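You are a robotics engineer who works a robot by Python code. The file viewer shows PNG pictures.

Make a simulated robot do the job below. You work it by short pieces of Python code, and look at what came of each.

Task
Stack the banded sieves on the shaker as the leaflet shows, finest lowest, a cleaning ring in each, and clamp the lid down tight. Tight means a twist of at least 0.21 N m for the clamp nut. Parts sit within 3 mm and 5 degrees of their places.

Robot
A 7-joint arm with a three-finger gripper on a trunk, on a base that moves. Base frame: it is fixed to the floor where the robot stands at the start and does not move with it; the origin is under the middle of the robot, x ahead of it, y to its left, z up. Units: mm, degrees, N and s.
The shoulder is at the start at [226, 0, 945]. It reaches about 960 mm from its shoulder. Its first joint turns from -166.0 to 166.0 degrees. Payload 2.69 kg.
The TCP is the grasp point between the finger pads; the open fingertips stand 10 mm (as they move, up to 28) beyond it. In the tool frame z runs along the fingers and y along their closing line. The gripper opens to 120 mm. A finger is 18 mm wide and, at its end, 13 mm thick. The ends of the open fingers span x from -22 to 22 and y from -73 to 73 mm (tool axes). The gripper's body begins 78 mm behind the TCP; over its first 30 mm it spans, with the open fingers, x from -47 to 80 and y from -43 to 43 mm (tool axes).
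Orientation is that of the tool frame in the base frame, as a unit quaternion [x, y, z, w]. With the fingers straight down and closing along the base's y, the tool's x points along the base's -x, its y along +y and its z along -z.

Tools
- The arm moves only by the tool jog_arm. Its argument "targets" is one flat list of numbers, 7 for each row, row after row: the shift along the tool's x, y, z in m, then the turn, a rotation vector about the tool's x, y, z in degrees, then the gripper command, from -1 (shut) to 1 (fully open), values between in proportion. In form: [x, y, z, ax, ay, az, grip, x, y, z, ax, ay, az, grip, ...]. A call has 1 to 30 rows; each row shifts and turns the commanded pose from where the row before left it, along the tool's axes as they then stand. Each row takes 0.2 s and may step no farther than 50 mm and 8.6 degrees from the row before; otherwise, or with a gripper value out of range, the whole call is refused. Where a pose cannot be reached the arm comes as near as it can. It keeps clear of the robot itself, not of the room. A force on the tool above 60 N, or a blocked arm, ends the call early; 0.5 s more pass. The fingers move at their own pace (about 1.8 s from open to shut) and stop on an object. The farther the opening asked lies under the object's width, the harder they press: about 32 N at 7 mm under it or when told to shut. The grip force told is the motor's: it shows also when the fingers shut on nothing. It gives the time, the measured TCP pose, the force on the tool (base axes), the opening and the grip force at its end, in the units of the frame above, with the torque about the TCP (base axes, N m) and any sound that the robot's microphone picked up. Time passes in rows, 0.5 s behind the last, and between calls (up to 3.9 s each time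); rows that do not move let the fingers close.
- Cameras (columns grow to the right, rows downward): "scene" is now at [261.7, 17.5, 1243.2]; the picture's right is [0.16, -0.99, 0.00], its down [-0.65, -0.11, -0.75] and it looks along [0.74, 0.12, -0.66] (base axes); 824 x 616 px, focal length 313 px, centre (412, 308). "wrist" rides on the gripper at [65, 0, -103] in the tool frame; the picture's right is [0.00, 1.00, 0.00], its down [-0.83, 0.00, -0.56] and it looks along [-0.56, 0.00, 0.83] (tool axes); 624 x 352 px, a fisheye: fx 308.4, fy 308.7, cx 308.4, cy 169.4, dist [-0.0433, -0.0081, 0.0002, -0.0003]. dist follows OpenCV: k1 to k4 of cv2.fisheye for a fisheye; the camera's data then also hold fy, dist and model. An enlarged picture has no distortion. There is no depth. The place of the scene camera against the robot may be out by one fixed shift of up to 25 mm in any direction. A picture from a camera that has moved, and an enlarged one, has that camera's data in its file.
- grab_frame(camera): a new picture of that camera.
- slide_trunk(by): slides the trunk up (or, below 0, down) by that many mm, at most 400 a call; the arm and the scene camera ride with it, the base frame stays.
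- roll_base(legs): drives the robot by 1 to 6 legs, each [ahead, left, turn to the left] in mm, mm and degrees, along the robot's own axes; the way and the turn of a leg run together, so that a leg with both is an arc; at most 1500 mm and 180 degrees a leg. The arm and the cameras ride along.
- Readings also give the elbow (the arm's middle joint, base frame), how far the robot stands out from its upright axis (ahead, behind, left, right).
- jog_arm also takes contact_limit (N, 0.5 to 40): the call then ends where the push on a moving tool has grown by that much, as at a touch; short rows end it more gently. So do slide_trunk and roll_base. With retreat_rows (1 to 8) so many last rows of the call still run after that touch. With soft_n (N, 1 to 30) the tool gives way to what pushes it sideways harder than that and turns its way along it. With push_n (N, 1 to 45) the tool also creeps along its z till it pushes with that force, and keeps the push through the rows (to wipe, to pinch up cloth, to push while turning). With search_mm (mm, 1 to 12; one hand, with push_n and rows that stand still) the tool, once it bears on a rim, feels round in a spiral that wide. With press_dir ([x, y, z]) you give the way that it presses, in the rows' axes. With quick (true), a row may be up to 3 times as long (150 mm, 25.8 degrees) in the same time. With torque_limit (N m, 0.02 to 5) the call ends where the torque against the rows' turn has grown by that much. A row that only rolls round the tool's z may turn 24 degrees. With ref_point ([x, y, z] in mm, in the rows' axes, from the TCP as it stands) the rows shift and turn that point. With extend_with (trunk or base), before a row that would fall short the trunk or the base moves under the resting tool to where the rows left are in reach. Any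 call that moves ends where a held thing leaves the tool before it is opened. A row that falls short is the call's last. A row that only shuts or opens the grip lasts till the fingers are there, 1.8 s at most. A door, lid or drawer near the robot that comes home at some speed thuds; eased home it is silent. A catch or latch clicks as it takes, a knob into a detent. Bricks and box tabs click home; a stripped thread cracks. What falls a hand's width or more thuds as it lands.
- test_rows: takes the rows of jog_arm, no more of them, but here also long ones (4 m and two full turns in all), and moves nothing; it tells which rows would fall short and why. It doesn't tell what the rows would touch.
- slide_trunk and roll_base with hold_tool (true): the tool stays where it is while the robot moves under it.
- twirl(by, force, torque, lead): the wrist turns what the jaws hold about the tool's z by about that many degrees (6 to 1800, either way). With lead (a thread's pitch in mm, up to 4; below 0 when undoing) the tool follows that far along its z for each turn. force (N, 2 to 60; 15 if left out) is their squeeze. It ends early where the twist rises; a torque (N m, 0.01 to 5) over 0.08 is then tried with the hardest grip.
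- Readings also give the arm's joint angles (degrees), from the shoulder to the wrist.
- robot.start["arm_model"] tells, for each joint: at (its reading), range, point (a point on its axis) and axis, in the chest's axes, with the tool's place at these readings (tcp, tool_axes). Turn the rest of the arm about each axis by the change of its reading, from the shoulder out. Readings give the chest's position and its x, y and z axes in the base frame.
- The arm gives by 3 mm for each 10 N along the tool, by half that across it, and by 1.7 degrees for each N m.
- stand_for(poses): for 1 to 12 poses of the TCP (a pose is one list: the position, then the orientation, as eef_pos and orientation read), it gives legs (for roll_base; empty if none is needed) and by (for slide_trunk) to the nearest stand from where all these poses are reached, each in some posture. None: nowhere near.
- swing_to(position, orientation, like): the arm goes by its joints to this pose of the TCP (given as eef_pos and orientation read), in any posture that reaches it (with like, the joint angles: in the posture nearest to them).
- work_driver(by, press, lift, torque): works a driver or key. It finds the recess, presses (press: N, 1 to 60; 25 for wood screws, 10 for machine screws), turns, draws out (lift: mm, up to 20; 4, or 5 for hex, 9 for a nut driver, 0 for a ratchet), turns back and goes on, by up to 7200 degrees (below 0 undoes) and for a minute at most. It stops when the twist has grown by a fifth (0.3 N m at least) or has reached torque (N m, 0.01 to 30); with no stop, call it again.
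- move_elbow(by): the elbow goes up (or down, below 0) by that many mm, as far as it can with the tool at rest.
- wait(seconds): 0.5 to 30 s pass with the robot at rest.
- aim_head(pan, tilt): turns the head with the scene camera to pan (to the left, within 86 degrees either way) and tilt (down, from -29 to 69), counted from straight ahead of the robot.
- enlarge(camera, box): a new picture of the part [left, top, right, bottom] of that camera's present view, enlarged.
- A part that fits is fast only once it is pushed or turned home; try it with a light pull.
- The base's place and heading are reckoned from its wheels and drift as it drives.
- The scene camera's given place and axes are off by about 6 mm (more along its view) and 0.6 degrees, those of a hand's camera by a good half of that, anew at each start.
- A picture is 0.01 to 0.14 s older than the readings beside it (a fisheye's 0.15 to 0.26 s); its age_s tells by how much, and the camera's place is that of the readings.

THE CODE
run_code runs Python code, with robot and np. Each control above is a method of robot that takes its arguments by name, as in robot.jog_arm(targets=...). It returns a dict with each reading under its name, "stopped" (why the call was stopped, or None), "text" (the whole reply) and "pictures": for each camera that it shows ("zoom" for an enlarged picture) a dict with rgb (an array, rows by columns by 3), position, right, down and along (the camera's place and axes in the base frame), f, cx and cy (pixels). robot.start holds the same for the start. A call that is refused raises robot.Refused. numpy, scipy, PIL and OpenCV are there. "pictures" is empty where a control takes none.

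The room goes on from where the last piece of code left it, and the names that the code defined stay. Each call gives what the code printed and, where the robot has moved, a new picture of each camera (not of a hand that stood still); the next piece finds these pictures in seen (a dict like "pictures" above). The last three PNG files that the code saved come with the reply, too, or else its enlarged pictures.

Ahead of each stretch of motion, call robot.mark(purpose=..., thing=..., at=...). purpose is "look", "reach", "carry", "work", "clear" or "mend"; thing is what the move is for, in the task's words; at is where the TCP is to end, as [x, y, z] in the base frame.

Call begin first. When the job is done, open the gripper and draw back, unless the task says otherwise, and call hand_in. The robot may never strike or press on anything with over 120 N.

Request:
begin()

```text
The code runs in /workdir/runs/start0.
time: 0.0
eef_pos: [419.3, 385.4, 1000.2]
orientation: [0.0, 1.0, 0.0, 0.0]
wrist_force: [0.4, -0.1, 0.3]
ft_torque: [0.01, -0.01, -0.01]
width: 120.1
grip_force: 0.1
joint angles: [-116.1, 107.3, 59.7, 99.4, -114.3, -115.2, 6.4]
elbow: [102.6, 316.2, 1066.1]
trunk travel left (down, up): [-522.0, 92.0]
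robot x, y, heading: [3.7, 2.5, -0.1]
stands out: [465.0, 306.0, 467.0, 306.0]
chest position: [126.3, 0.0, 944.3]
chest axes: [[1.0, 0.0, 0.0], [0.0, 1.0, 0.0], [0.0, 0.0, 1.0]]
head pan, tilt: [9.4, 41.5]
at 0 s; pictures: scene, wrist
```

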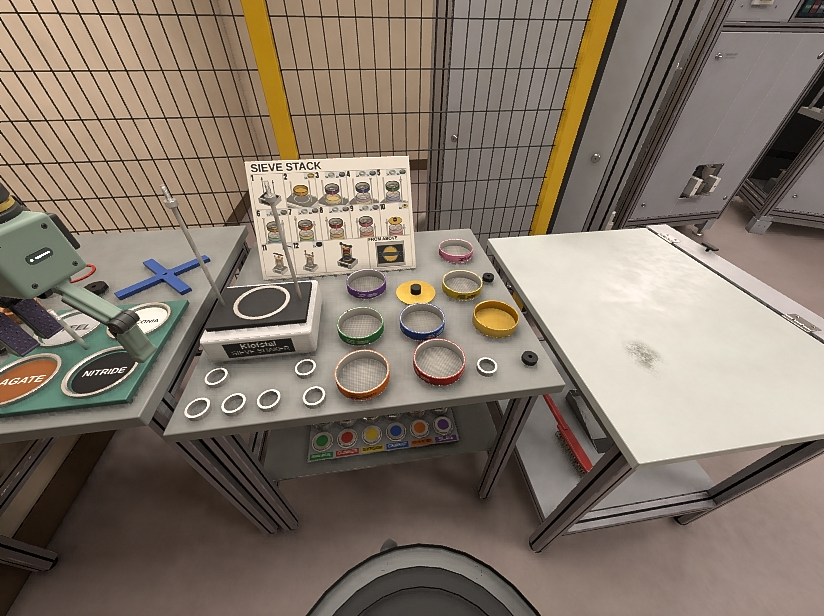

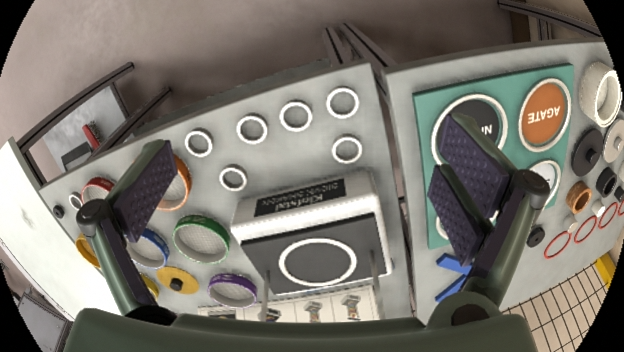

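```python
print(robot.start.keys())
print(robot.start['arm_model'])
from PIL import Image
def sv(p,name):
    Image.fromarray(np.asarray(p['rgb']).astype(np.uint8)).save(name)
r=robot.enlarge(camera='scene',box=[240,150,420,285])
print(r.keys(), r['text'])
z=r['pictures']['zoom']; print({k:(v if k!='rgb' else v.shape) for k,v in z.items()})
sv(z,'a.png')
r=robot.enlarge(camera='scene',box=[320,225,560,405]); sv(r['pictures']['zoom'],'b.png')
r=robot.enlarge(camera='scene',box=[130,170,370,430]); sv(r['pictures']['zoom'],'c.png')
```

```text
dict_keys(['stopped', 'text', 'time', 'eef_pos', 'orientation', 'wrist_force', 'ft_torque', 'width', 'grip_force', 'joint angles', 'elbow', 'trunk travel left (down, up)', 'robot x, y, heading', 'stands out', 'chest position', 'chest axes', 'head pan, tilt', 'pictures', 'arm_model'])
{'at': [-116.11, 107.35, 59.72, 99.43, -114.34, -115.16, 6.44], 'range': [[-164.0, 164.0], [-66.0, 124.0], [-147.0, 147.0], [2.0, 147.0], [-164.0, 164.0], [-115.0, 115.0], [-172.0, 172.0]], 'point': [[100.0, 0.0, 100.0], [100.0, 0.0, 0.0], [54.6, 92.6, 32.2], [-21.5, 317.2, 124.3], [72.3, 360.1, 186.6], [292.4, 384.9, 290.8], [292.4, 384.9, 220.8]], 'axis': [[0.0, 0.0, -1.0], [0.898, 0.4401, 0.0], [-0.4201, 0.8571, 0.2982], [0.3395, 0.4531, -0.8243], [0.8991, 0.1012, 0.4259], [0.112, -0.9937, -0.0002], [0.0008, 0.0003, -1.0]], 'slides': [False, False, False, False, False, False, False], 'tcp': [292.6, 385.0, 55.4], 'tool_axes': [[-1.0, 0.0001, -0.0008], [0.0001, 1.0, 0.0003], [0.0008, 0.0003, -1.0]]}
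dict_keys(['stopped', 'text', '4.56 times; it has an f, cx and cy of its own', 'pictures']) 4.56 times; it has an f, cx and cy of its own
{'position': array([ 261.7,   17.5, 1243.2]), 'right': array([ 0.1634, -0.9866,  0.    ]), 'down': array([-0.6535, -0.1082, -0.7492]), 'along': array([ 0.7391,  0.1224, -0.6624]), 'f': 1427.8, 'cx': 786.2, 'cy': 720.9, 'age_s': 0.09, 'rgb': (616, 824, 3)}
at 0 s; pictures: a.png, b.png, c.png
```

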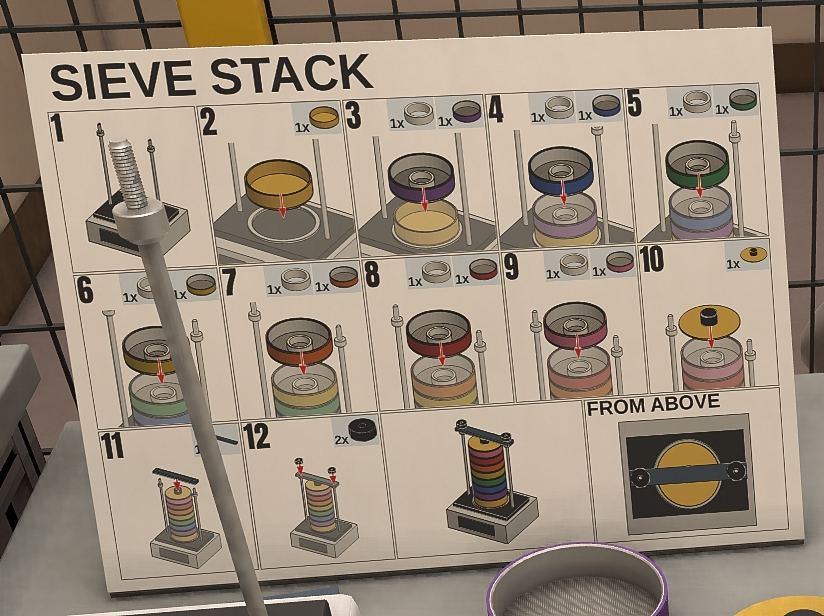

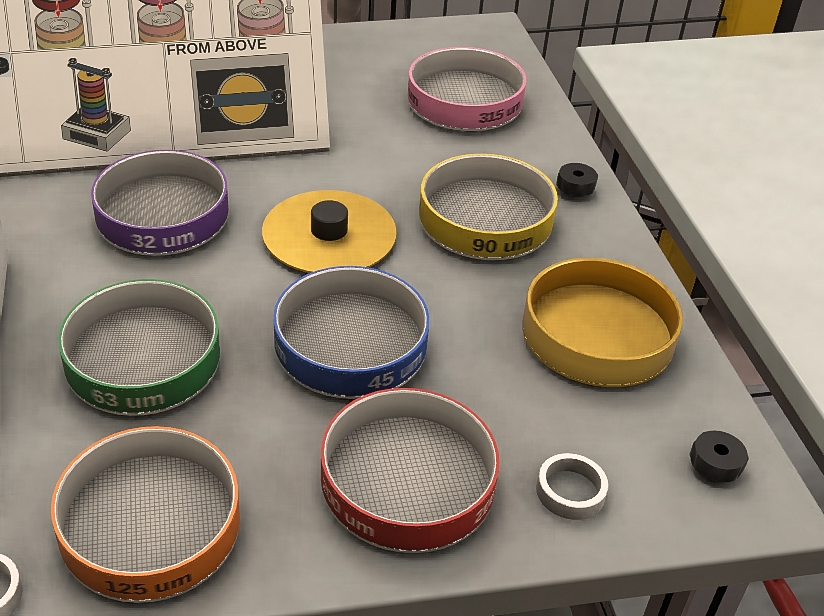

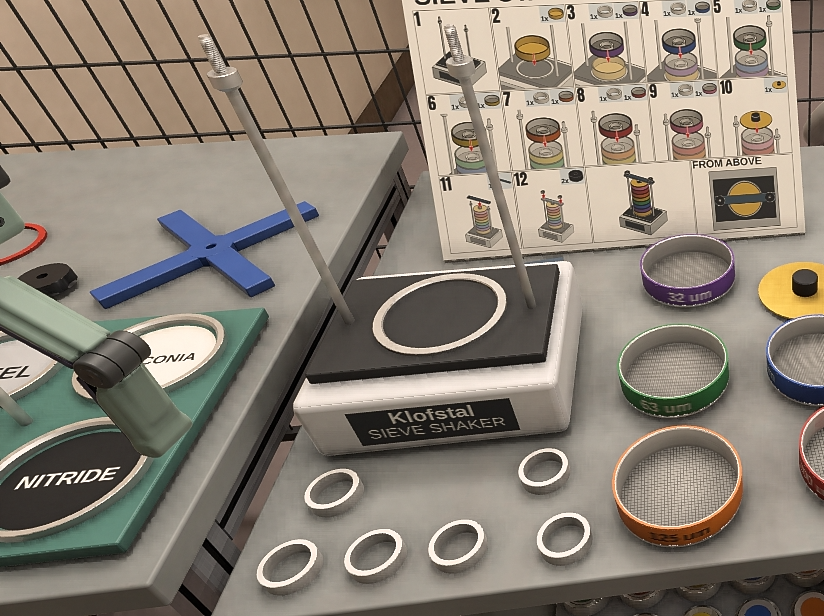

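```python
r=robot.enlarge(camera='scene',box=[250,220,350,295]); sv(r['pictures']['zoom'],'a.png')
r=robot.enlarge(camera='scene',box=[320,200,420,275]); sv(r['pictures']['zoom'],'b.png')
r=robot.enlarge(camera='wrist',box=[160,170,440,352]); sv(r['pictures']['zoom'],'c.png')
```

```text
at 0 s; pictures: a.png, b.png, c.png
```

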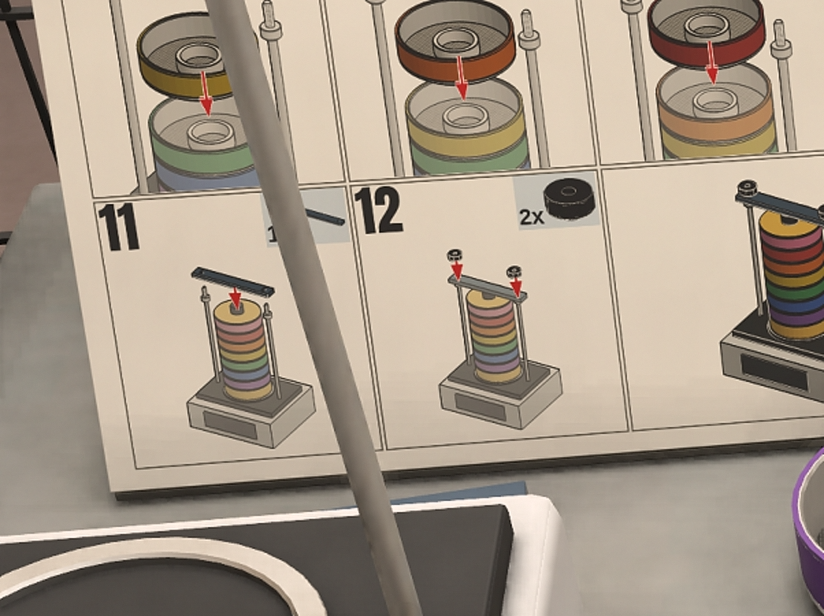

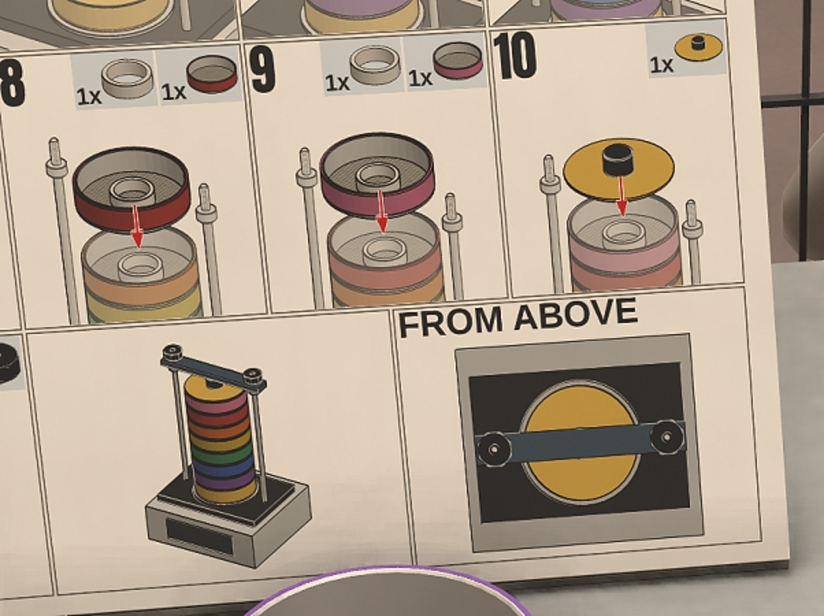

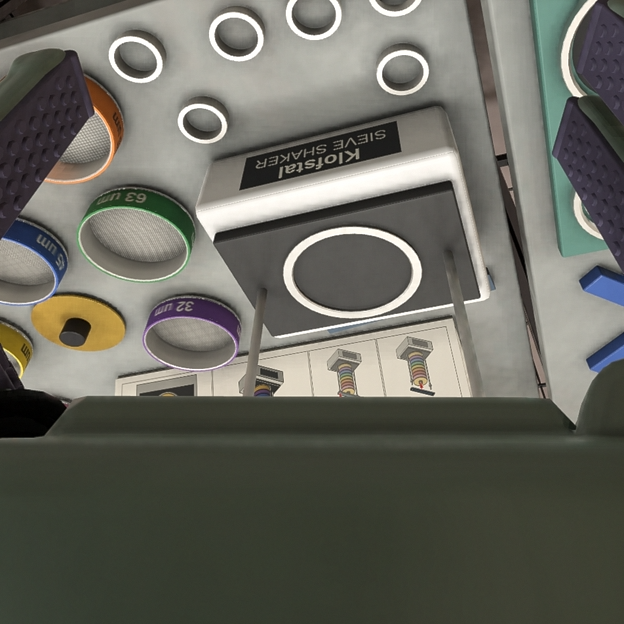

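```python
import cv2
from scipy.spatial.transform import Rotation as Rot
from scipy.optimize import least_squares
S0=robot.start['pictures']['scene']; W0=robot.start['pictures']['wrist']
print({k:(v if k!='rgb' else v.shape) for k,v in W0.items()})
print({k:(v if k!='rgb' else v.shape) for k,v in S0.items()})
def camR(p): 
    M=np.array([p['right'],p['down'],p['along']],float).T
    U,_,Vt=np.linalg.svd(M); return U@Vt
def ray(p,u,v):
    if p.get('dist') is not None and np.any(p['dist']):
        K=np.array([[p['f'],0,p['cx']],[0,p.get('fy',p['f']),p['cy']],[0,0,1]])
        x=cv2.fisheye.undistortPoints(np.array([[[u,v]]],float),K,np.array(p['dist'],float))[0,0]
    else:
        x=[(u-p['cx'])/p['f'],(v-p['cy'])/p.get('fy',p['f'])]
    d=camR(p)@np.array([x[0],x[1],1.]); return np.array(p['position'],float),d/np.linalg.norm(d)
def proj(p,P):
    P=np.atleast_2d(np.array(P,float)); c=(P-np.array(p['position']))@camR(p)
    if p.get('dist') is not None and np.any(p['dist']):
        r=np.hypot(c[:,0],c[:,1]); th=np.arctan2(r,c[:,2]); k=p['dist']
        td=th*(1+k[0]*th**2+k[1]*th**4+k[2]*th**6+k[3]*th**8); s=td/np.maximum(r,1e-9)
        return np.c_[p['f']*c[:,0]*s+p['cx'],p.get('fy',p['f'])*c[:,1]*s+p['cy']]
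    return np.c_[p['f']*c[:,0]/c[:,2]+p['cx'],p.get('fy',p['f'])*c[:,1]/c[:,2]+p['cy']]
def onz(p,u,v,z):
    o,d=ray(p,u,v); return o+d*(z-o[2])/d[2]
def tri(*obs):
    A=np.zeros((3,3));b=np.zeros(3);rs=[]
    for p,u,v in obs:
        o,d=ray(p,u,v);M=np.eye(3)-np.outer(d,d);A+=M;b+=M@o;rs.append((o,M))
    X=np.linalg.solve(A,b);return X,[round(float(np.linalg.norm(M@(X-o))),1) for o,M in rs]
np.set_printoptions(precision=1,suppress=True)
pairs={'r1':((197.5,407),(342,102)),'r2':((233,403),(295.5,115.5)),'r3':((268.5,398),(252,128.5)),'r4':((314,396),(199,143)),'r5':((305,367),(233,178)),'r6':((216.5,376),(346.5,149)),'seat':((261.5,301),(317.5,261.5)),'green':((360.5,321),(201,242)),'purple':((366,281),(233,291)),'knob':((415.5,286),(177,285))}
for k,(a,b) in pairs.items(): print(k,tri((S0,*a),(W0,*b)))
```

```text
{'position': array([ 353.1,  383.5, 1101.9]), 'right': array([-0.0038,  1.    ,  0.0018]), 'down': array([0.8315, 0.0022, 0.5556]), 'along': array([ 0.5556,  0.0037, -0.8315]), 'f': 308.4, 'cx': 308.4, 'cy': 169.4, 'fy': 308.7, 'dist': array([-0.0433, -0.0081,  0.0002, -0.0003]), 'model': 'fisheye', 'age_s': 0.209, 'rgb': (352, 624, 3)}
{'position': array([ 261.7,   17.5, 1243.2]), 'right': array([ 0.1634, -0.9866,  0.    ]), 'down': array([-0.6535, -0.1082, -0.7492]), 'along': array([ 0.7391,  0.1224, -0.6624]), 'f': 312.9, 'cx': 412.0, 'cy': 308.0, 'age_s': 0.09, 'rgb': (616, 824, 3)}
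r1 (array([484.3, 423.9, 764.9]), [0.8, 0.8])
r2 (array([501.9, 369.3, 764.4]), [0.4, 0.4])
r3 (array([520.7, 314.8, 762.7]), [1.4, 1.4])
r4 (array([540.7, 239.6, 759.4]), [0.4, 0.4])
r5 (array([596.2, 280.5, 761.5]), [0.9, 0.9])
r6 (array([549. , 433.5, 763. ]), [0.7, 0.7])
seat (array([689.5, 398.2, 831.3]), [2.1, 2.1])
green (array([722.7, 206.7, 772.4]), [2.9, 2.9])
purple (array([870.2, 235.9, 768.9]), [2.3, 2.3])
knob (array([872.8, 109.8, 766.8]), [2.3, 2.3])
at 0 s; pictures: none, as the robot has not moved
```

```python
Z={}
def zoom(cam,box,name=None,fn=None):
    r=robot.enlarge(camera=cam,box=[int(b) for b in box]); p=r['pictures']['zoom']
    if name: Z[name]=p
    if fn: sv(p,fn)
    return p
zoom('scene',[190,265,330,370],'shk','a.png')
zoom('scene',[150,165,290,270],'rods','b.png')
zoom('scene',[440,300,560,390],'nutring','c.png')
```

```text
at 0 s; pictures: a.png, b.png, c.png
```

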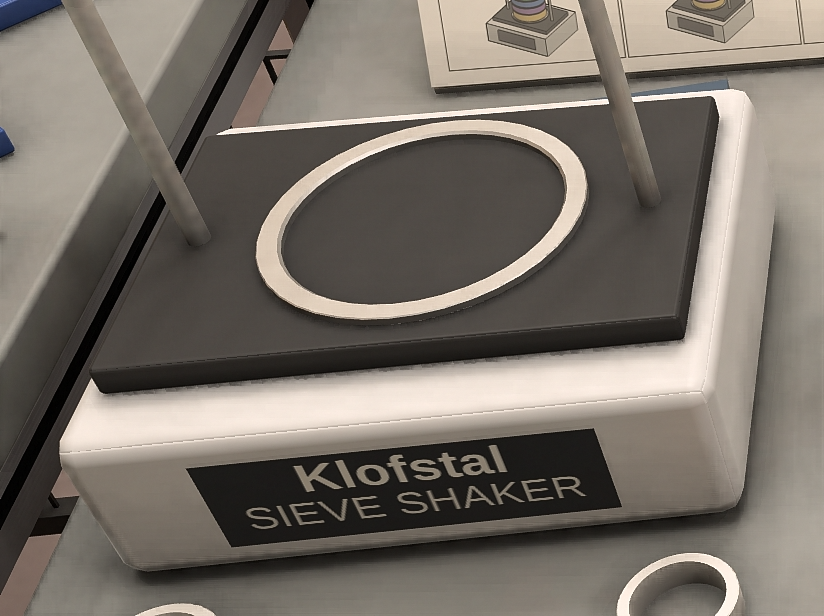

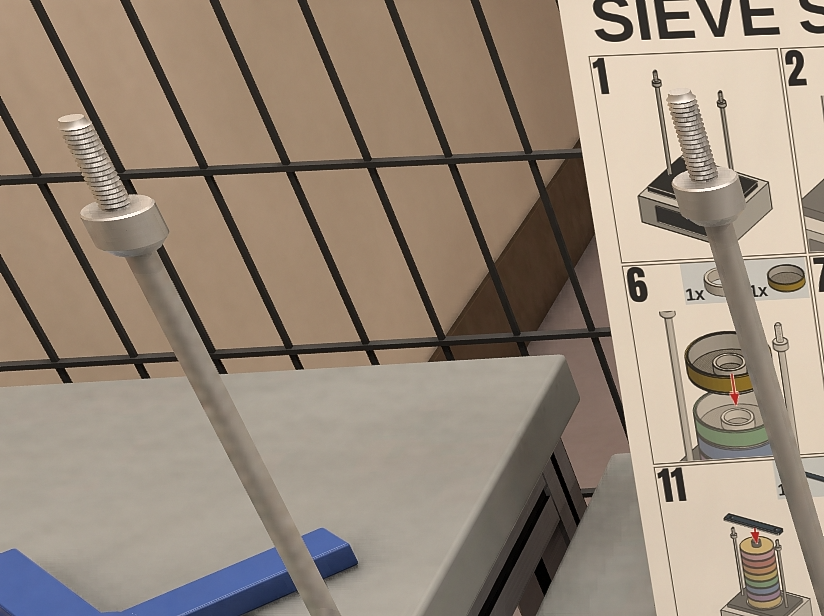

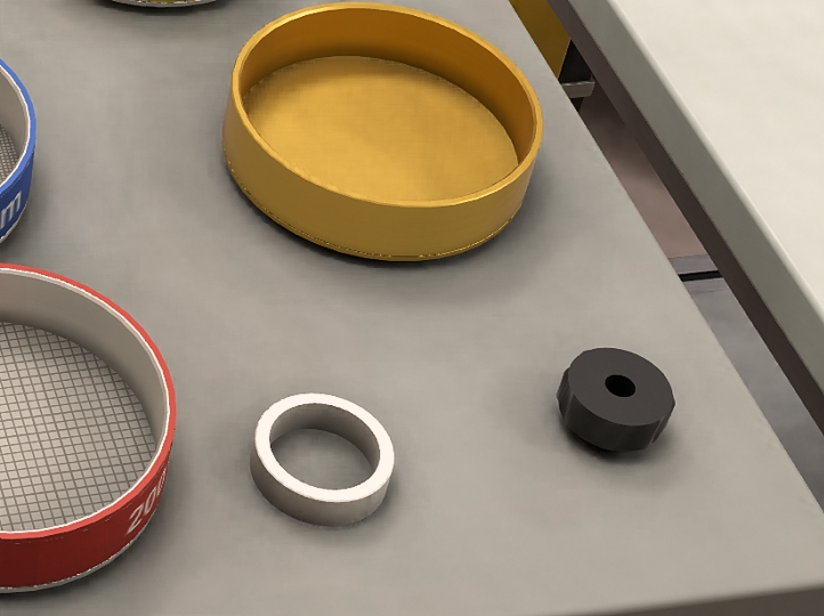

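```python
def circfit(p,pts,z):
    P=np.array([onz(p,u,v,z)[:2] for u,v in pts])
    A=np.c_[2*P,np.ones(len(P))];s=np.linalg.lstsq(A,(P**2).sum(1),rcond=None)[0]
    r=np.sqrt(s[2]+s[0]**2+s[1]**2);return s[:2],r,np.linalg.norm(P-s[:2],axis=1)-r
def vert(p,u,v,xy):
    o,d=ray(p,u,v);t=np.dot(np.array(xy)-o[:2],d[:2])/np.dot(d[:2],d[:2]);return o+t*d
p=Z['shk']
print('seat out',circfit(p,[(256,258),(450,120),(587,190),(370,319),(300,181),(540,259)],831))
print('seat in',circfit(p,[(277,253),(460,133),(567,188),(375,305)],831))
rl=onz(p,199,238,827);rr=onz(p,649,200,827);print(rl,rr,np.linalg.norm(rl-rr),(rl+rr)/2,np.degrees(np.arctan2(*(rl-rr)[[1,0]])))
for q in [(90,371),(680,317),(712,96),(205,136)]: print('plate',onz(p,*q,827))
for q in [(140,571),(738,510)]: print('foot',onz(p,*q,750))
print('bar',onz(p,728,80,756),onz(p,635,93,756),'leaf',onz(p,435,92,750))
p=Z['rods']
print('L top',vert(p,73,120,rl[:2]),'collar top',vert(p,117,209,rl[:2]))
print('R top',vert(p,680,95,rr[:2]),'collar top',vert(p,705,180,rr[:2]))
p=Z['nutring']
print('pan',circfit(p,[(232,82),(360,2),(543,125),(420,207),(290,165),(480,35)],780))
print('ring',circfit(p,[(254,440),(315,393),(394,460),(335,502)],762),circfit(p,[(270,440),(318,404),(380,458),(333,490)],762))
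print('nut',circfit(p,[(568,375),(610,348),(674,398),(630,425)],768),onz(p,620,385,768))
for k,(u,v) in dict(orange=(362,369),red=(439,357),blue=(422,318),green=(360.5,321),purple=(366,281),yellow=(462,281),pink=(456,247)).items(): print(k,onz(S0,u,v,780))
print('nut2',onz(S0,488,275,768),'lid',onz(S0,415.5,292,754))
for q in [(163,436),(565,386),(472,229),(246,262)]: print('table',onz(S0,*q,750))
print('leaflet',onz(S0,264,281,750),onz(S0,415,269,750))
```

```text
seat out (array([692.4, 398.3]), np.float64(53.73328453764837), array([ 0.4, -0. ,  0.4, -0. , -0.3, -0.4]))
seat in (array([691.4, 397.9]), np.float64(46.706770568796045), array([ 0.7, -0.6,  0.6, -0.7]))
[671.1 472.  827. ] [715.8 327.4 827. ] 151.32187363903617 [693.5 399.7 827. ] 107.17736860704484
plate [606.5 467.  827. ]
plate [660.8 291.7 827. ]
plate [777.7 330.1 827. ]
plate [723.8 504.6 827. ]
foot [586.6 471.2 750. ]
foot [645.3 281.7 750. ]
bar [878.2 381.2 756. ] [862.2 418.1 756. ] leaf [855.6 512.2 750. ]
L top [ 672.9  470.4 1067.7] collar top [ 672.5  470.8 1044.2]
R top [ 717.1  325.6 1067.1] collar top [ 716.9  325.8 1044.1]
pan (array([788. , -82.1]), np.float64(48.1113518307202), array([ 0.8, -0.4,  0.1,  0.4, -1. , -0. ]))
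ring (array([658.4, -63.3]), np.float64(19.2758730901666), array([ 0.1, -0.1,  0.1, -0.1])) (array([658.4, -63.6]), np.float64(15.184194198069319), array([ 0.1, -0. ,  0.1, -0.1]))
nut (array([ 689.1, -146.1]), np.float64(14.345990134307899), array([ 0.2, -0.2,  0.2, -0.2])) [ 689.4 -145.9  768. ]
orange [597.2 165.9 780. ]
red [648.4  29.6 780. ]
blue [749.9  76.5 780. ]
green [719.3 204.7 780. ]
purple [859.5 232.  780. ]
yellow [898.4  -2.6 780. ]
pink [1059.6   21.8  780. ]
nut2 [952.2 -68.7 768. ] lid [868.7 109.1 754. ]
table [435.7 456.9 750. ]
table [ 642.8 -207.3  750. ]
table [1236.6  -23.6  750. ]
table [930.2 608.5 750. ]
leaflet [854.3 511.2 750. ] [974.3 127.1 750. ]
at 0 s; pictures: none, as the robot has not moved
```

```python
AM=robot.start['arm_model']
q0=np.array(AM['at']);LIM=np.array(AM['range']);PT=np.array(AM['point']);AX=np.array(AM['axis']);AX/=np.linalg.norm(AX,axis=1)[:,None]
def fk(q):
    R=np.eye(3);t=np.zeros(3);pts=[];axs=[]
    for i in range(7):
        pts.append(R@PT[i]+t);axs.append(R@AX[i])
        Ri=Rot.from_rotvec(AX[i]*np.radians(q[i]-q0[i])).as_matrix()
        t=R@(PT[i]-Ri@PT[i])+t;R=R@Ri
    return R@np.array(AM['tcp'])+t,R@np.array(AM['tool_axes']).T,np.array(pts),np.array(axs)
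print(fk(np.zeros(7)))
TH=17.2
nn=np.array([np.cos(np.radians(TH)),np.sin(np.radians(TH)),0]);uu=np.array([-nn[1],nn[0],0])
def Rdown(yaw):
    # yaw 0: camera toward the robot (tool x = -base x); yaw about base z
    return Rot.from_euler('z',yaw,degrees=True).as_matrix()@np.diag([-1.,1,-1])
def quat(R): return Rot.from_matrix(R).as_quat()
poses=[]
for P in [(788,-82,775),(1059,22,775),(597,166,775),(484,424,775),(541,240,775),(692,398,850),(692,398,1110),(672,470,1110),(717,326,1110),(845,460,775),(689,-146,775),(952,-69,775)]:
    poses.append(list(P)+list(quat(Rdown(17))))
print(robot.stand_for(poses=poses)['text'])
```

```text
(array([ 100. ,    0.1, -955.4]), array([[-1.,  0.,  0.],
       [ 0.,  1., -0.],
       [-0., -0., -1.]]), array([[ 100. ,    0. ,  100. ],
       [ 100. ,    0. ,    0. ],
       [ 100. ,    0. , -108. ],
       [ 135.3,   -0. , -360. ],
       [ 100. ,    0.1, -475.2],
       [ 100. ,    0.1, -720. ],
       [  99.9,    0.1, -790. ]]), array([[ 0.,  0., -1.],
       [-0., -1.,  0.],
       [-0.,  0., -1.],
       [ 0., -1.,  0.],
       [ 0., -0., -1.],
       [-0., -1.,  0.],
       [ 0., -0., -1.]]))
legs: None
by: None
at 0 s; pictures: scene, wrist
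```

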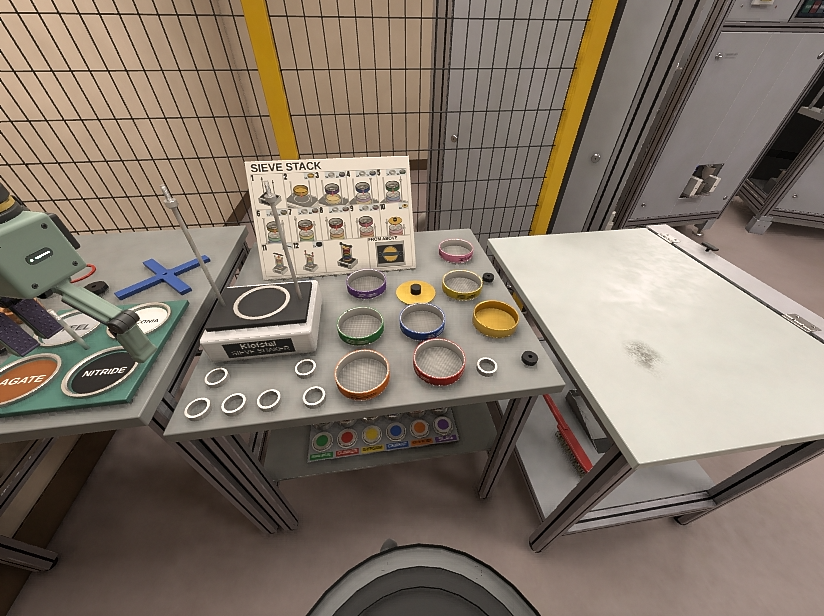

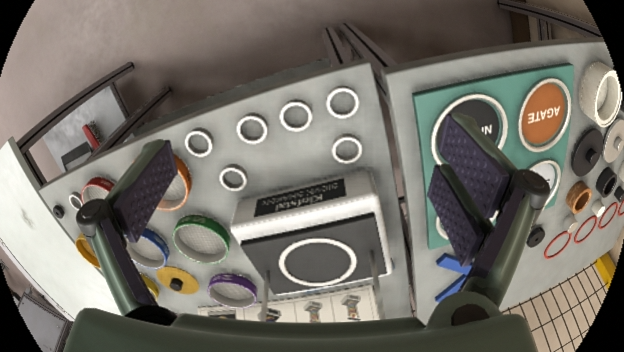

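```python
def ik(P,R,qi,chest=np.array([126.3,0,944.3]),Rc=np.eye(3),w=0.002,margin=0):
    Pl=Rc.T@(np.array(P,float)-chest);Rl=Rc.T@R
    q=np.array(qi,float);lo=LIM[:,0]+margin;hi=LIM[:,1]-margin;q=np.clip(q,lo,hi)
    for it in range(150):
        p,Rr,pts,axs=fk(q)
        e=np.r_[(Pl-p),300*Rot.from_matrix(Rl@Rr.T).as_rotvec()]
        if np.linalg.norm(e)<0.2: break
        J=np.array([np.r_[np.cross(axs[i],p-pts[i]),300*axs[i]] for i in range(7)]).T
        act=np.ones(7,bool)
        for k in range(4):
            Ja=J*act;dq=np.degrees(Ja.T@np.linalg.solve(Ja@Ja.T+100*np.eye(6),e))
            bad=((q<=lo+1e-6)&(dq<0))|((q>=hi-1e-6)&(dq>0))
            if not bad.any():break
            act&=~bad
        m=np.abs(dq).max()
        if m>10:dq*=10/m
        q=np.clip(q+dq,lo,hi)
    return q,np.linalg.norm(e)
for dz in [-270,-220,-170,-100,0,40,60,80,100,120]:
    row=[]
    for r in [200,250,300,350,400,450,500,550,600,650,680,700]:
        q,e=ik([226.3+r,0,944.3+dz],Rdown(0),[-70,107,60,99,-114,-110,6])
        row.append('%4d'%r if e<1 else '   .')
    print(dz,' '.join(row))
for z in [1080,1100,1120,1140]:
    r=robot.stand_for(poses=[[692,398,z]+list(quat(Rdown(17)))]);print(z,r['text'].replace('\n',' '))
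```

```text
-270    .    .  300  350  400  450  500  550  600  650  680  700
-220    .    .  300  350  400  450  500  550  600  650  680  700
-170    .    .  300  350  400  450  500  550  600  650  680  700
-100    .  250  300  350  400  450  500  550  600  650  680  700
0  200  250  300  350  400  450  500  550  600  650  680    .
40  200  250  300  350  400  450  500  550  600  650    .    .
60  200  250  300  350  400  450  500  550  600  650    .    .
80  200  250  300  350  400  450  500  550  600  650    .    .
100  200  250  300  350  400  450  500  550  600    .    .    .
120  200  250  300  350  400  450  500  550  600    .    .    .
1080 legs: [[150.0, 150.0, 0.0]] by: 0.0
1100 legs: [[150.0, 150.0, 0.0]] by: 0.0
1120 legs: None by: None
1140 legs: None by: None
at 0 s; pictures: scene, wrist
```

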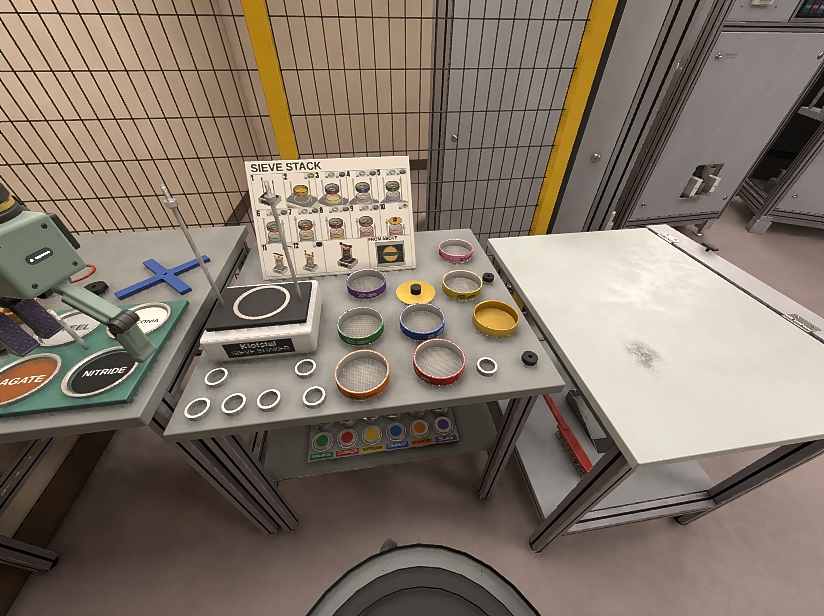

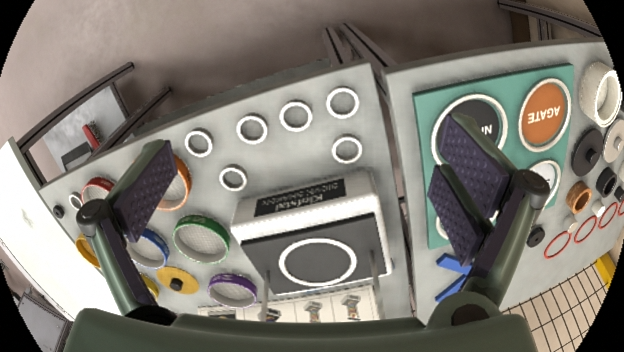

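```python
for dz in [-270,-220,-170]:
    row=[]
    for r in [250,260,270,280,290,700,710,720]:
        q,e=ik([226.3+r,0,944.3+dz],Rdown(0),[-70,107,60,99,-114,-110,6])
        row.append('%4d'%r if e<1 else '   .')
    print(dz,' '.join(row))
for sh in [(354,5),(366,0),(360,-10)]:
    print(sh,{k:int(np.hypot(P[0]-sh[0],P[1]-sh[1])) for k,P in dict(orange=(597,166),red=(648,30),r4=(541,240),r7=(658,-63),pink=(1059,22),seat=(692,398),nut1=(689,-146)).items()})
zoom('wrist',[230,190,410,310],'w0shk','a.png')
zoom('wrist',[170,70,380,200],'w0rings','b.png')
zoom('scene',[0,170,200,380],'grip0','c.png')
print({k:(v if k!='rgb' else v.shape) for k,v in Z['w0shk'].items()})
```

```text
-270    .    .  270  280  290  700  710  720
-220    .    .    .  280  290  700  710  720
-170    .    .  270  280  290  700  710  720
(354, 5) {'orange': 291, 'red': 295, 'r4': 300, 'r7': 311, 'pink': 705, 'seat': 518, 'nut1': 367}
(366, 0) {'orange': 284, 'red': 283, 'r4': 297, 'r7': 298, 'pink': 693, 'seat': 514, 'nut1': 354}
(360, -10) {'orange': 295, 'red': 290, 'r4': 308, 'r7': 302, 'pink': 699, 'seat': 526, 'nut1': 356}
{'position': array([ 353.1,  383.5, 1101.9]), 'right': array([-0.,  1.,  0.]), 'down': array([0.8, 0. , 0.6]), 'along': array([ 0.6,  0. , -0.8]), 'f': 944.1, 'cx': 268.6, 'cy': 34.7, 'age_s': 0.209, 'rgb': (624, 624, 3)}
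at 0 s; pictures: a.png, b.png, c.png
```

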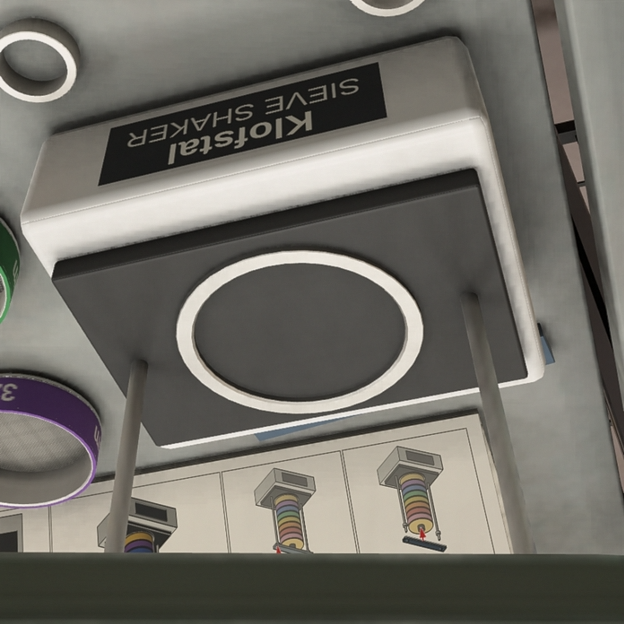

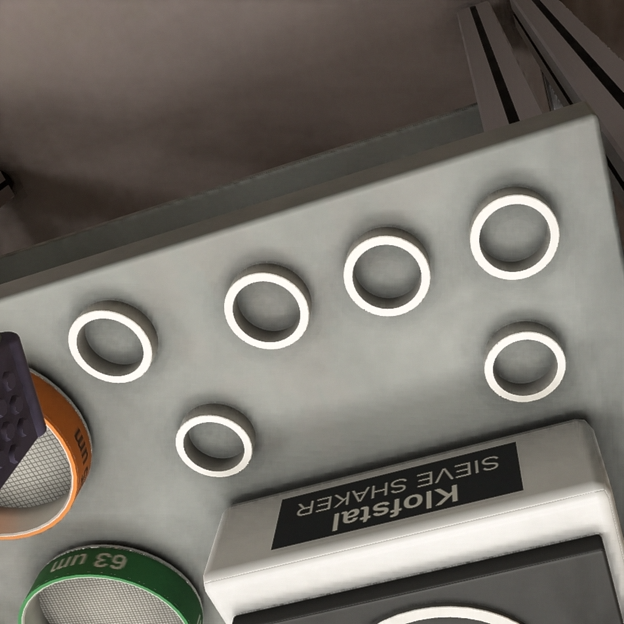

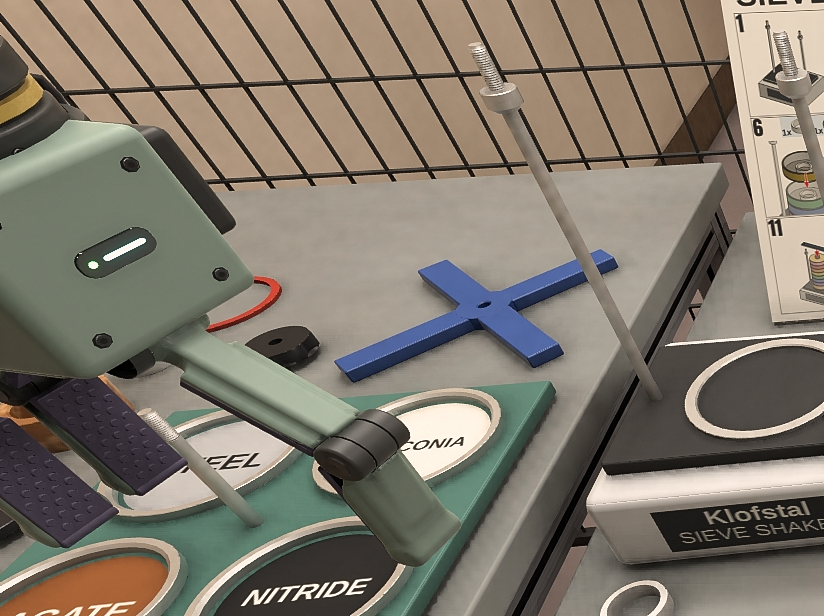

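```python
def show(r):
    print(r['text'])
robot.mark(purpose='reach',thing='pan',at=[553,380,1090])
r=robot.slide_trunk(by=90);show(r)
r=robot.roll_base(legs=[[134,-5,0]]);show(r)
```

```text
time: 1.6
eef_pos: [418.1, 385.3, 1089.0]
orientation: [0.0, 1.0, 0.0, 0.0]
wrist_force: [-0.5, -0.3, -0.4]
ft_torque: [0.02, -0.02, -0.02]
width: 120.1
grip_force: 0.0
joint angles: [-116.1, 107.1, 59.7, 99.6, -114.2, -115.2, 6.4]
elbow: [99.8, 319.5, 1157.0]
trunk travel left (down, up): [-612.0, 2.0]
robot x, y, heading: [3.7, 2.5, -0.1]
stands out: [465.0, 306.0, 467.0, 306.0]
chest position: [125.7, -0.8, 1035.0]
chest axes: [[1.0, 0.0, -0.0001], [0.0, 1.0, 0.0], [0.0001, 0.0, 1.0]]
head pan, tilt: [9.4, 41.5]
time: 3.2
eef_pos: [552.1, 378.9, 1089.8]
orientation: [0.001, 1.0, 0.0, 0.0]
wrist_force: [1.0, -0.1, -0.7]
ft_torque: [0.02, 0.03, 0.01]
width: 120.1
grip_force: 0.1
joint angles: [-116.1, 107.2, 59.7, 99.6, -114.2, -115.2, 6.4]
elbow: [239.6, 309.8, 1158.4]
trunk travel left (down, up): [-612.0, 1.0]
robot x, y, heading: [134.6, -5.7, -0.0]
stands out: [465.0, 306.0, 467.0, 306.0]
chest position: [258.5, -5.3, 1035.3]
chest axes: [[1.0, -0.0013, -0.0002], [0.0013, 1.0, 0.0], [0.0002, 0.0, 1.0]]
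head pan, tilt: [9.4, 41.5]
at 3 s; pictures: scene, wrist
```

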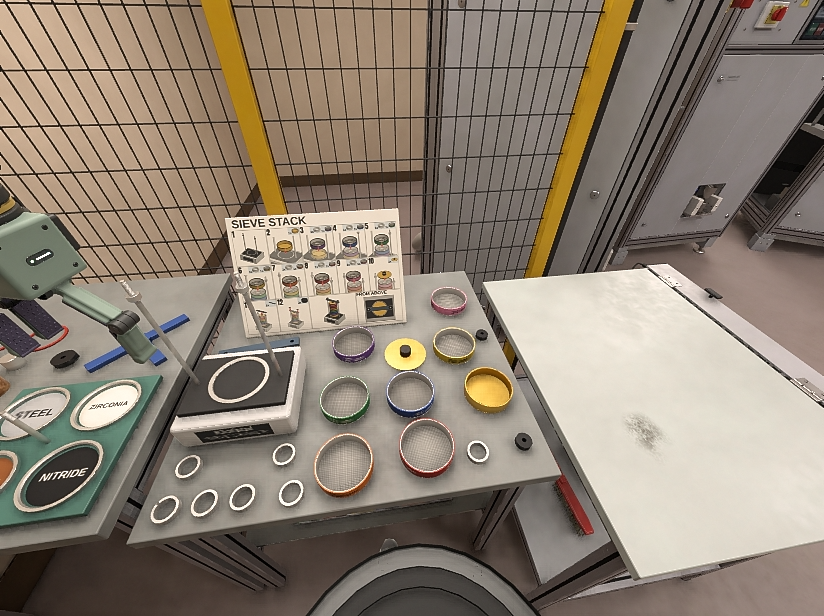

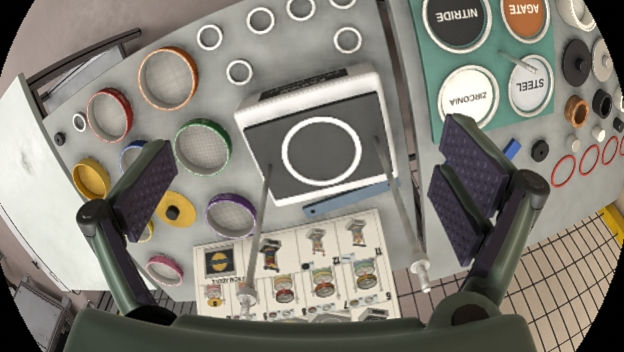

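```python
last=r
S1=seen['scene'];W1=seen['wrist']
zoom('wrist',[262,95,382,205],'w1seat','a.png')
zoom('wrist',[285,160,415,240],'w1bar','b.png')
zoom('scene',[180,325,320,430],'s1seat','c.png')
print(W1['position'],last['eef_pos'],last['orientation'])
```

```text
[ 485.   379.  1191.2] [552.1, 378.9, 1089.8] [0.001, 1.0, 0.0, 0.0]
at 3 s; pictures: a.png, b.png, c.png
```

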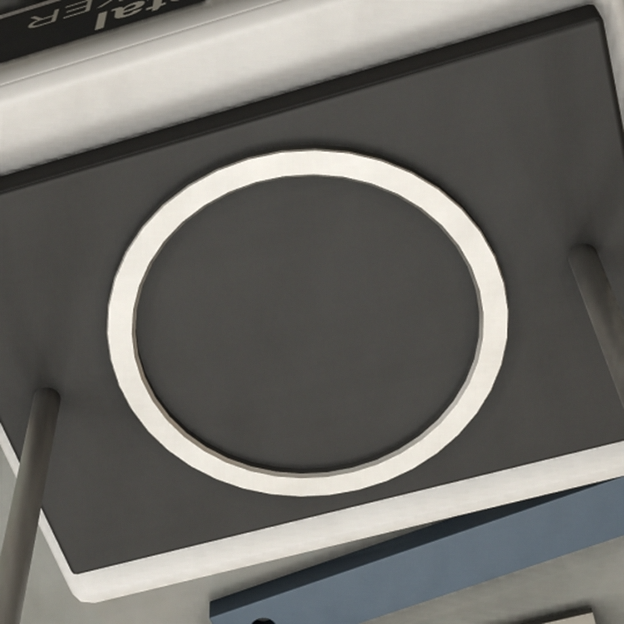

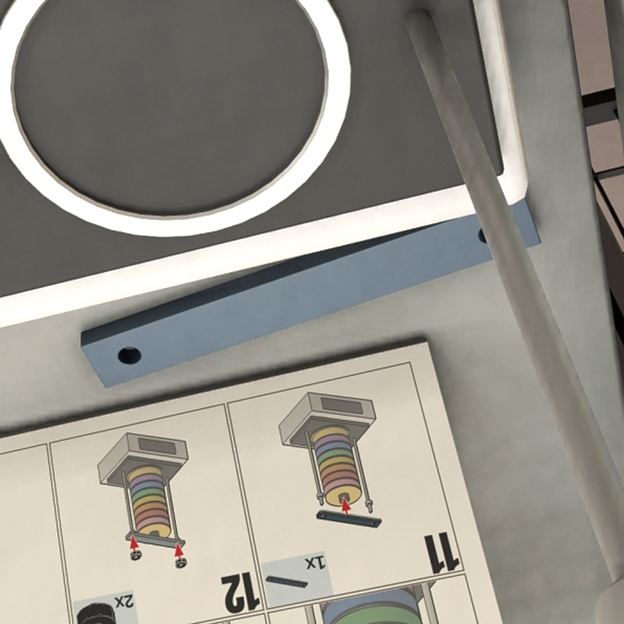

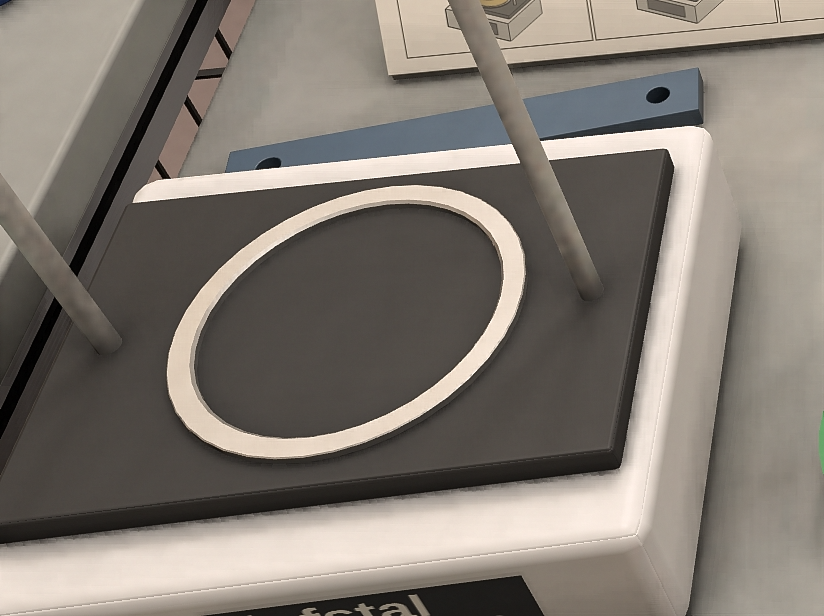

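```python
from scipy.ndimage import map_coordinates, gaussian_filter
from PIL import ImageDraw
CAL={'wrist':np.zeros(6),'scene':np.zeros(6)}   # shift (mm) and turn (deg) in the camera's axes
def corr(p,cam,cal=None):
    c=CAL[cam] if cal is None else cal
    R=camR(p);q=dict(p);q['position']=np.array(p['position'])+R@c[:3]
    R2=R@Rot.from_rotvec(np.radians(c[3:6])).as_matrix()
    q['right'],q['down'],q['along']=R2.T
    return q
def circ(c,n=90,a0=0,a1=360):
    a=np.radians(np.linspace(a0,a1,n,endpoint=False));return np.c_[c[0]+c[3]*np.cos(a),c[1]+c[3]*np.sin(a),np.full(n,c[2])]
def zoom_at(cam,full,P,pad=1.25,minw=None):
    uv=proj(corr(full,cam),P);lo=uv.min(0);hi=uv.max(0);c=(lo+hi)/2;h=(hi-lo).max()/2*pad
    H,Wd=full['rgb'].shape[:2]
    if minw is None: minw=104 if cam=='wrist' else 103
    h=max(h,minw/2)
    hx=h if cam=='wrist' else h*824/616
    box=[max(0,c[0]-hx),max(0,c[1]-h),min(Wd,c[0]+hx),min(H,c[1]+h)]
    return zoom(cam,box)
def snap(p,c,win=6,sign=0,n=120,chan=None,thr=4,sig=0.8):
    img=p['rgb'].astype(float)
    img=img.mean(2) if chan is None else chan(img)
    img=gaussian_filter(img,sig)
    uv=proj(p,circ(c,n));uv2=proj(p,circ([c[0],c[1],c[2],c[3]+0.1],n))
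    t=np.roll(uv,-1,0)-np.roll(uv,1,0);nr=np.c_[t[:,1],-t[:,0]];nr/=np.linalg.norm(nr,axis=1)[:,None]
    nr*=np.sign(((uv2-uv)*nr).sum(1))[:,None]
    s=np.arange(-win,win+.01,.25);out=[]
    H,Wd=img.shape
    for a,b in zip(uv,nr):
        pts=a+s[:,None]*b
        if pts[:,0].min()<1 or pts[:,1].min()<1 or pts[:,0].max()>Wd-2 or pts[:,1].max()>H-2: continue
        v=map_coordinates(img,[pts[:,1],pts[:,0]],order=3,prefilter=False);g=np.gradient(v,s)
        g=np.abs(g) if sign==0 else g*sign
        i=np.argmax(g)
        if 0<i<len(s)-1 and g[i]>thr:
            d=(g[i-1]-g[i+1])/(2*(g[i-1]-2*g[i]+g[i+1])-1e-9)
            out.append(a+(s[i]+d*.25)*b)
    return np.array(out).reshape(-1,2)
def rays(p,uv):
    uv=np.atleast_2d(np.array(uv,float))
    if p.get('dist') is not None:
        K=np.array([[p['f'],0,p['cx']],[0,p.get('fy',p['f']),p['cy']],[0,0,1]])
        x=cv2.fisheye.undistortPoints(uv[None],K,np.array(p['dist'],float))[0]
    else: x=(uv-[p['cx'],p['cy']])/p['f']
    return np.c_[x,np.ones(len(x))]@camR(p).T
def cres(p,uv,c):
    d=rays(p,uv);o=np.array(p['position']);P=o+d*((c[2]-o[2])/d[:,2])[:,None]
    a=np.arctan2(P[:,1]-c[1],P[:,0]-c[0])
    f=lambda a:proj(p,np.c_[c[0]+c[3]*np.cos(a),c[1]+c[3]*np.sin(a),np.full(len(a),c[2])])
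    A=f(a);t=f(a+.01)-f(a-.01);t/=np.linalg.norm(t,axis=1)[:,None]
    e=uv-A;return e[:,0]*t[:,1]-e[:,1]*t[:,0]
def fitc(p,c,free=(0,1,3),wins=(12,6,3),sign=0,chan=None,thr=4,n=120):
    c=np.array(c,float);free=list(free)
    for w in wins:
        uv=snap(p,c,w,sign,chan=chan,thr=thr,n=n)
        if len(uv)<8: return c,uv,99
        def f(x):
            cc=c.copy();cc[free]=x;return cres(p,uv,cc)
        s=least_squares(f,c[free],loss='cauchy',f_scale=max(w/6,0.5));c[free]=s.x
    e=cres(p,uv,c);k=np.abs(e)<1.2
    return c,uv[k],float(np.sqrt(np.mean(e[k]**2))) if k.any() else 99
def draw(p,circles=(),pts=(),fn=None,scale=1):
    im=Image.fromarray(p['rgb'].astype(np.uint8))
    if scale!=1: im=im.resize((im.width*scale,im.height*scale),Image.BICUBIC)
    d=ImageDraw.Draw(im)
    for c in circles:
        for u,v in proj(p,circ(c,72)):
            u=(u+.5)*scale-.5;v=(v+.5)*scale-.5;d.ellipse([u-.8,v-.8,u+.8,v+.8],fill=(255,0,0))
    for u,v in pts:
        u=(u+.5)*scale-.5;v=(v+.5)*scale-.5;d.point([u,v],fill=(0,255,0))
    if fn: im.save(fn)
    return im
def sheet(ims,fn,cols=3,w=520):
    ims=[i.resize((w,int(i.height*w/i.width)),Image.LANCZOS) for i in ims];h=max(i.height for i in ims)
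    S=Image.new('RGB',(cols*w,h*((len(ims)+cols-1)//cols)))
    for k,i in enumerate(ims):S.paste(i,((k%cols)*w,(k//cols)*h))
    S.save(fn)
OBS=[]  # (feature, cam, station, picture, pixels)
G={'seat':[692,398,831,53.7],'r1':[484,424,762,19.3],'r2':[502,369,762,19.3],'r3':[521,315,762,19.3],'r4':[541,240,762,19.3],'r5':[596,280,762,19.3],'r6':[549,433,762,19.3],'r7':[658,-63,762,19.3]}
ims=[]
white=lambda im:im.min(2)
for k,c in G.items():
    for cam,full in (('scene',S1),('wrist',W1)):
        uv=proj(full,[c[:3]])[0]
        if cam=='wrist' and uv[1]<18: continue
        p=zoom_at(cam,full,circ(c))
        cc,uv,e=fitc(p,c,wins=(40,20,8,3),sign=-1,chan=white)
        print(k,cam,cc,len(uv),round(e,2));ims.append(draw(p,[cc],uv));OBS.append((k,cam,1,p,uv))
sheet(ims,'a.png',4,400)
```

```text
seat scene [698.4 400.7 831.   54.2] 116 0.54
seat wrist [699.3 398.4 831.   54.2] 117 0.38
r1 scene [489.6 428.3 762.   19.5] 119 0.27
r2 scene [508.1 371.9 762.   19.5] 117 0.23
r3 scene [525.7 315.9 762.   19.5] 120 0.25
r4 scene [544.7 239.7 762.   19.4] 120 0.22
r4 wrist [546.  238.4 762.   19.3] 120 0.14
r5 scene [602.  280.9 762.   19.4] 120 0.22
r5 wrist [603.3 279.4 762.   19.3] 120 0.19
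r6 scene [554.6 437.3 762.   19.4] 118 0.31
r6 wrist [555.9 434.5 762.   19.3] 120 0.29
r7 scene [664.  -65.  762.   19.3] 120 0.18
r7 wrist [664.9 -64.4 762.   19.2] 120 0.09
at 3 s; pictures: a.png
```

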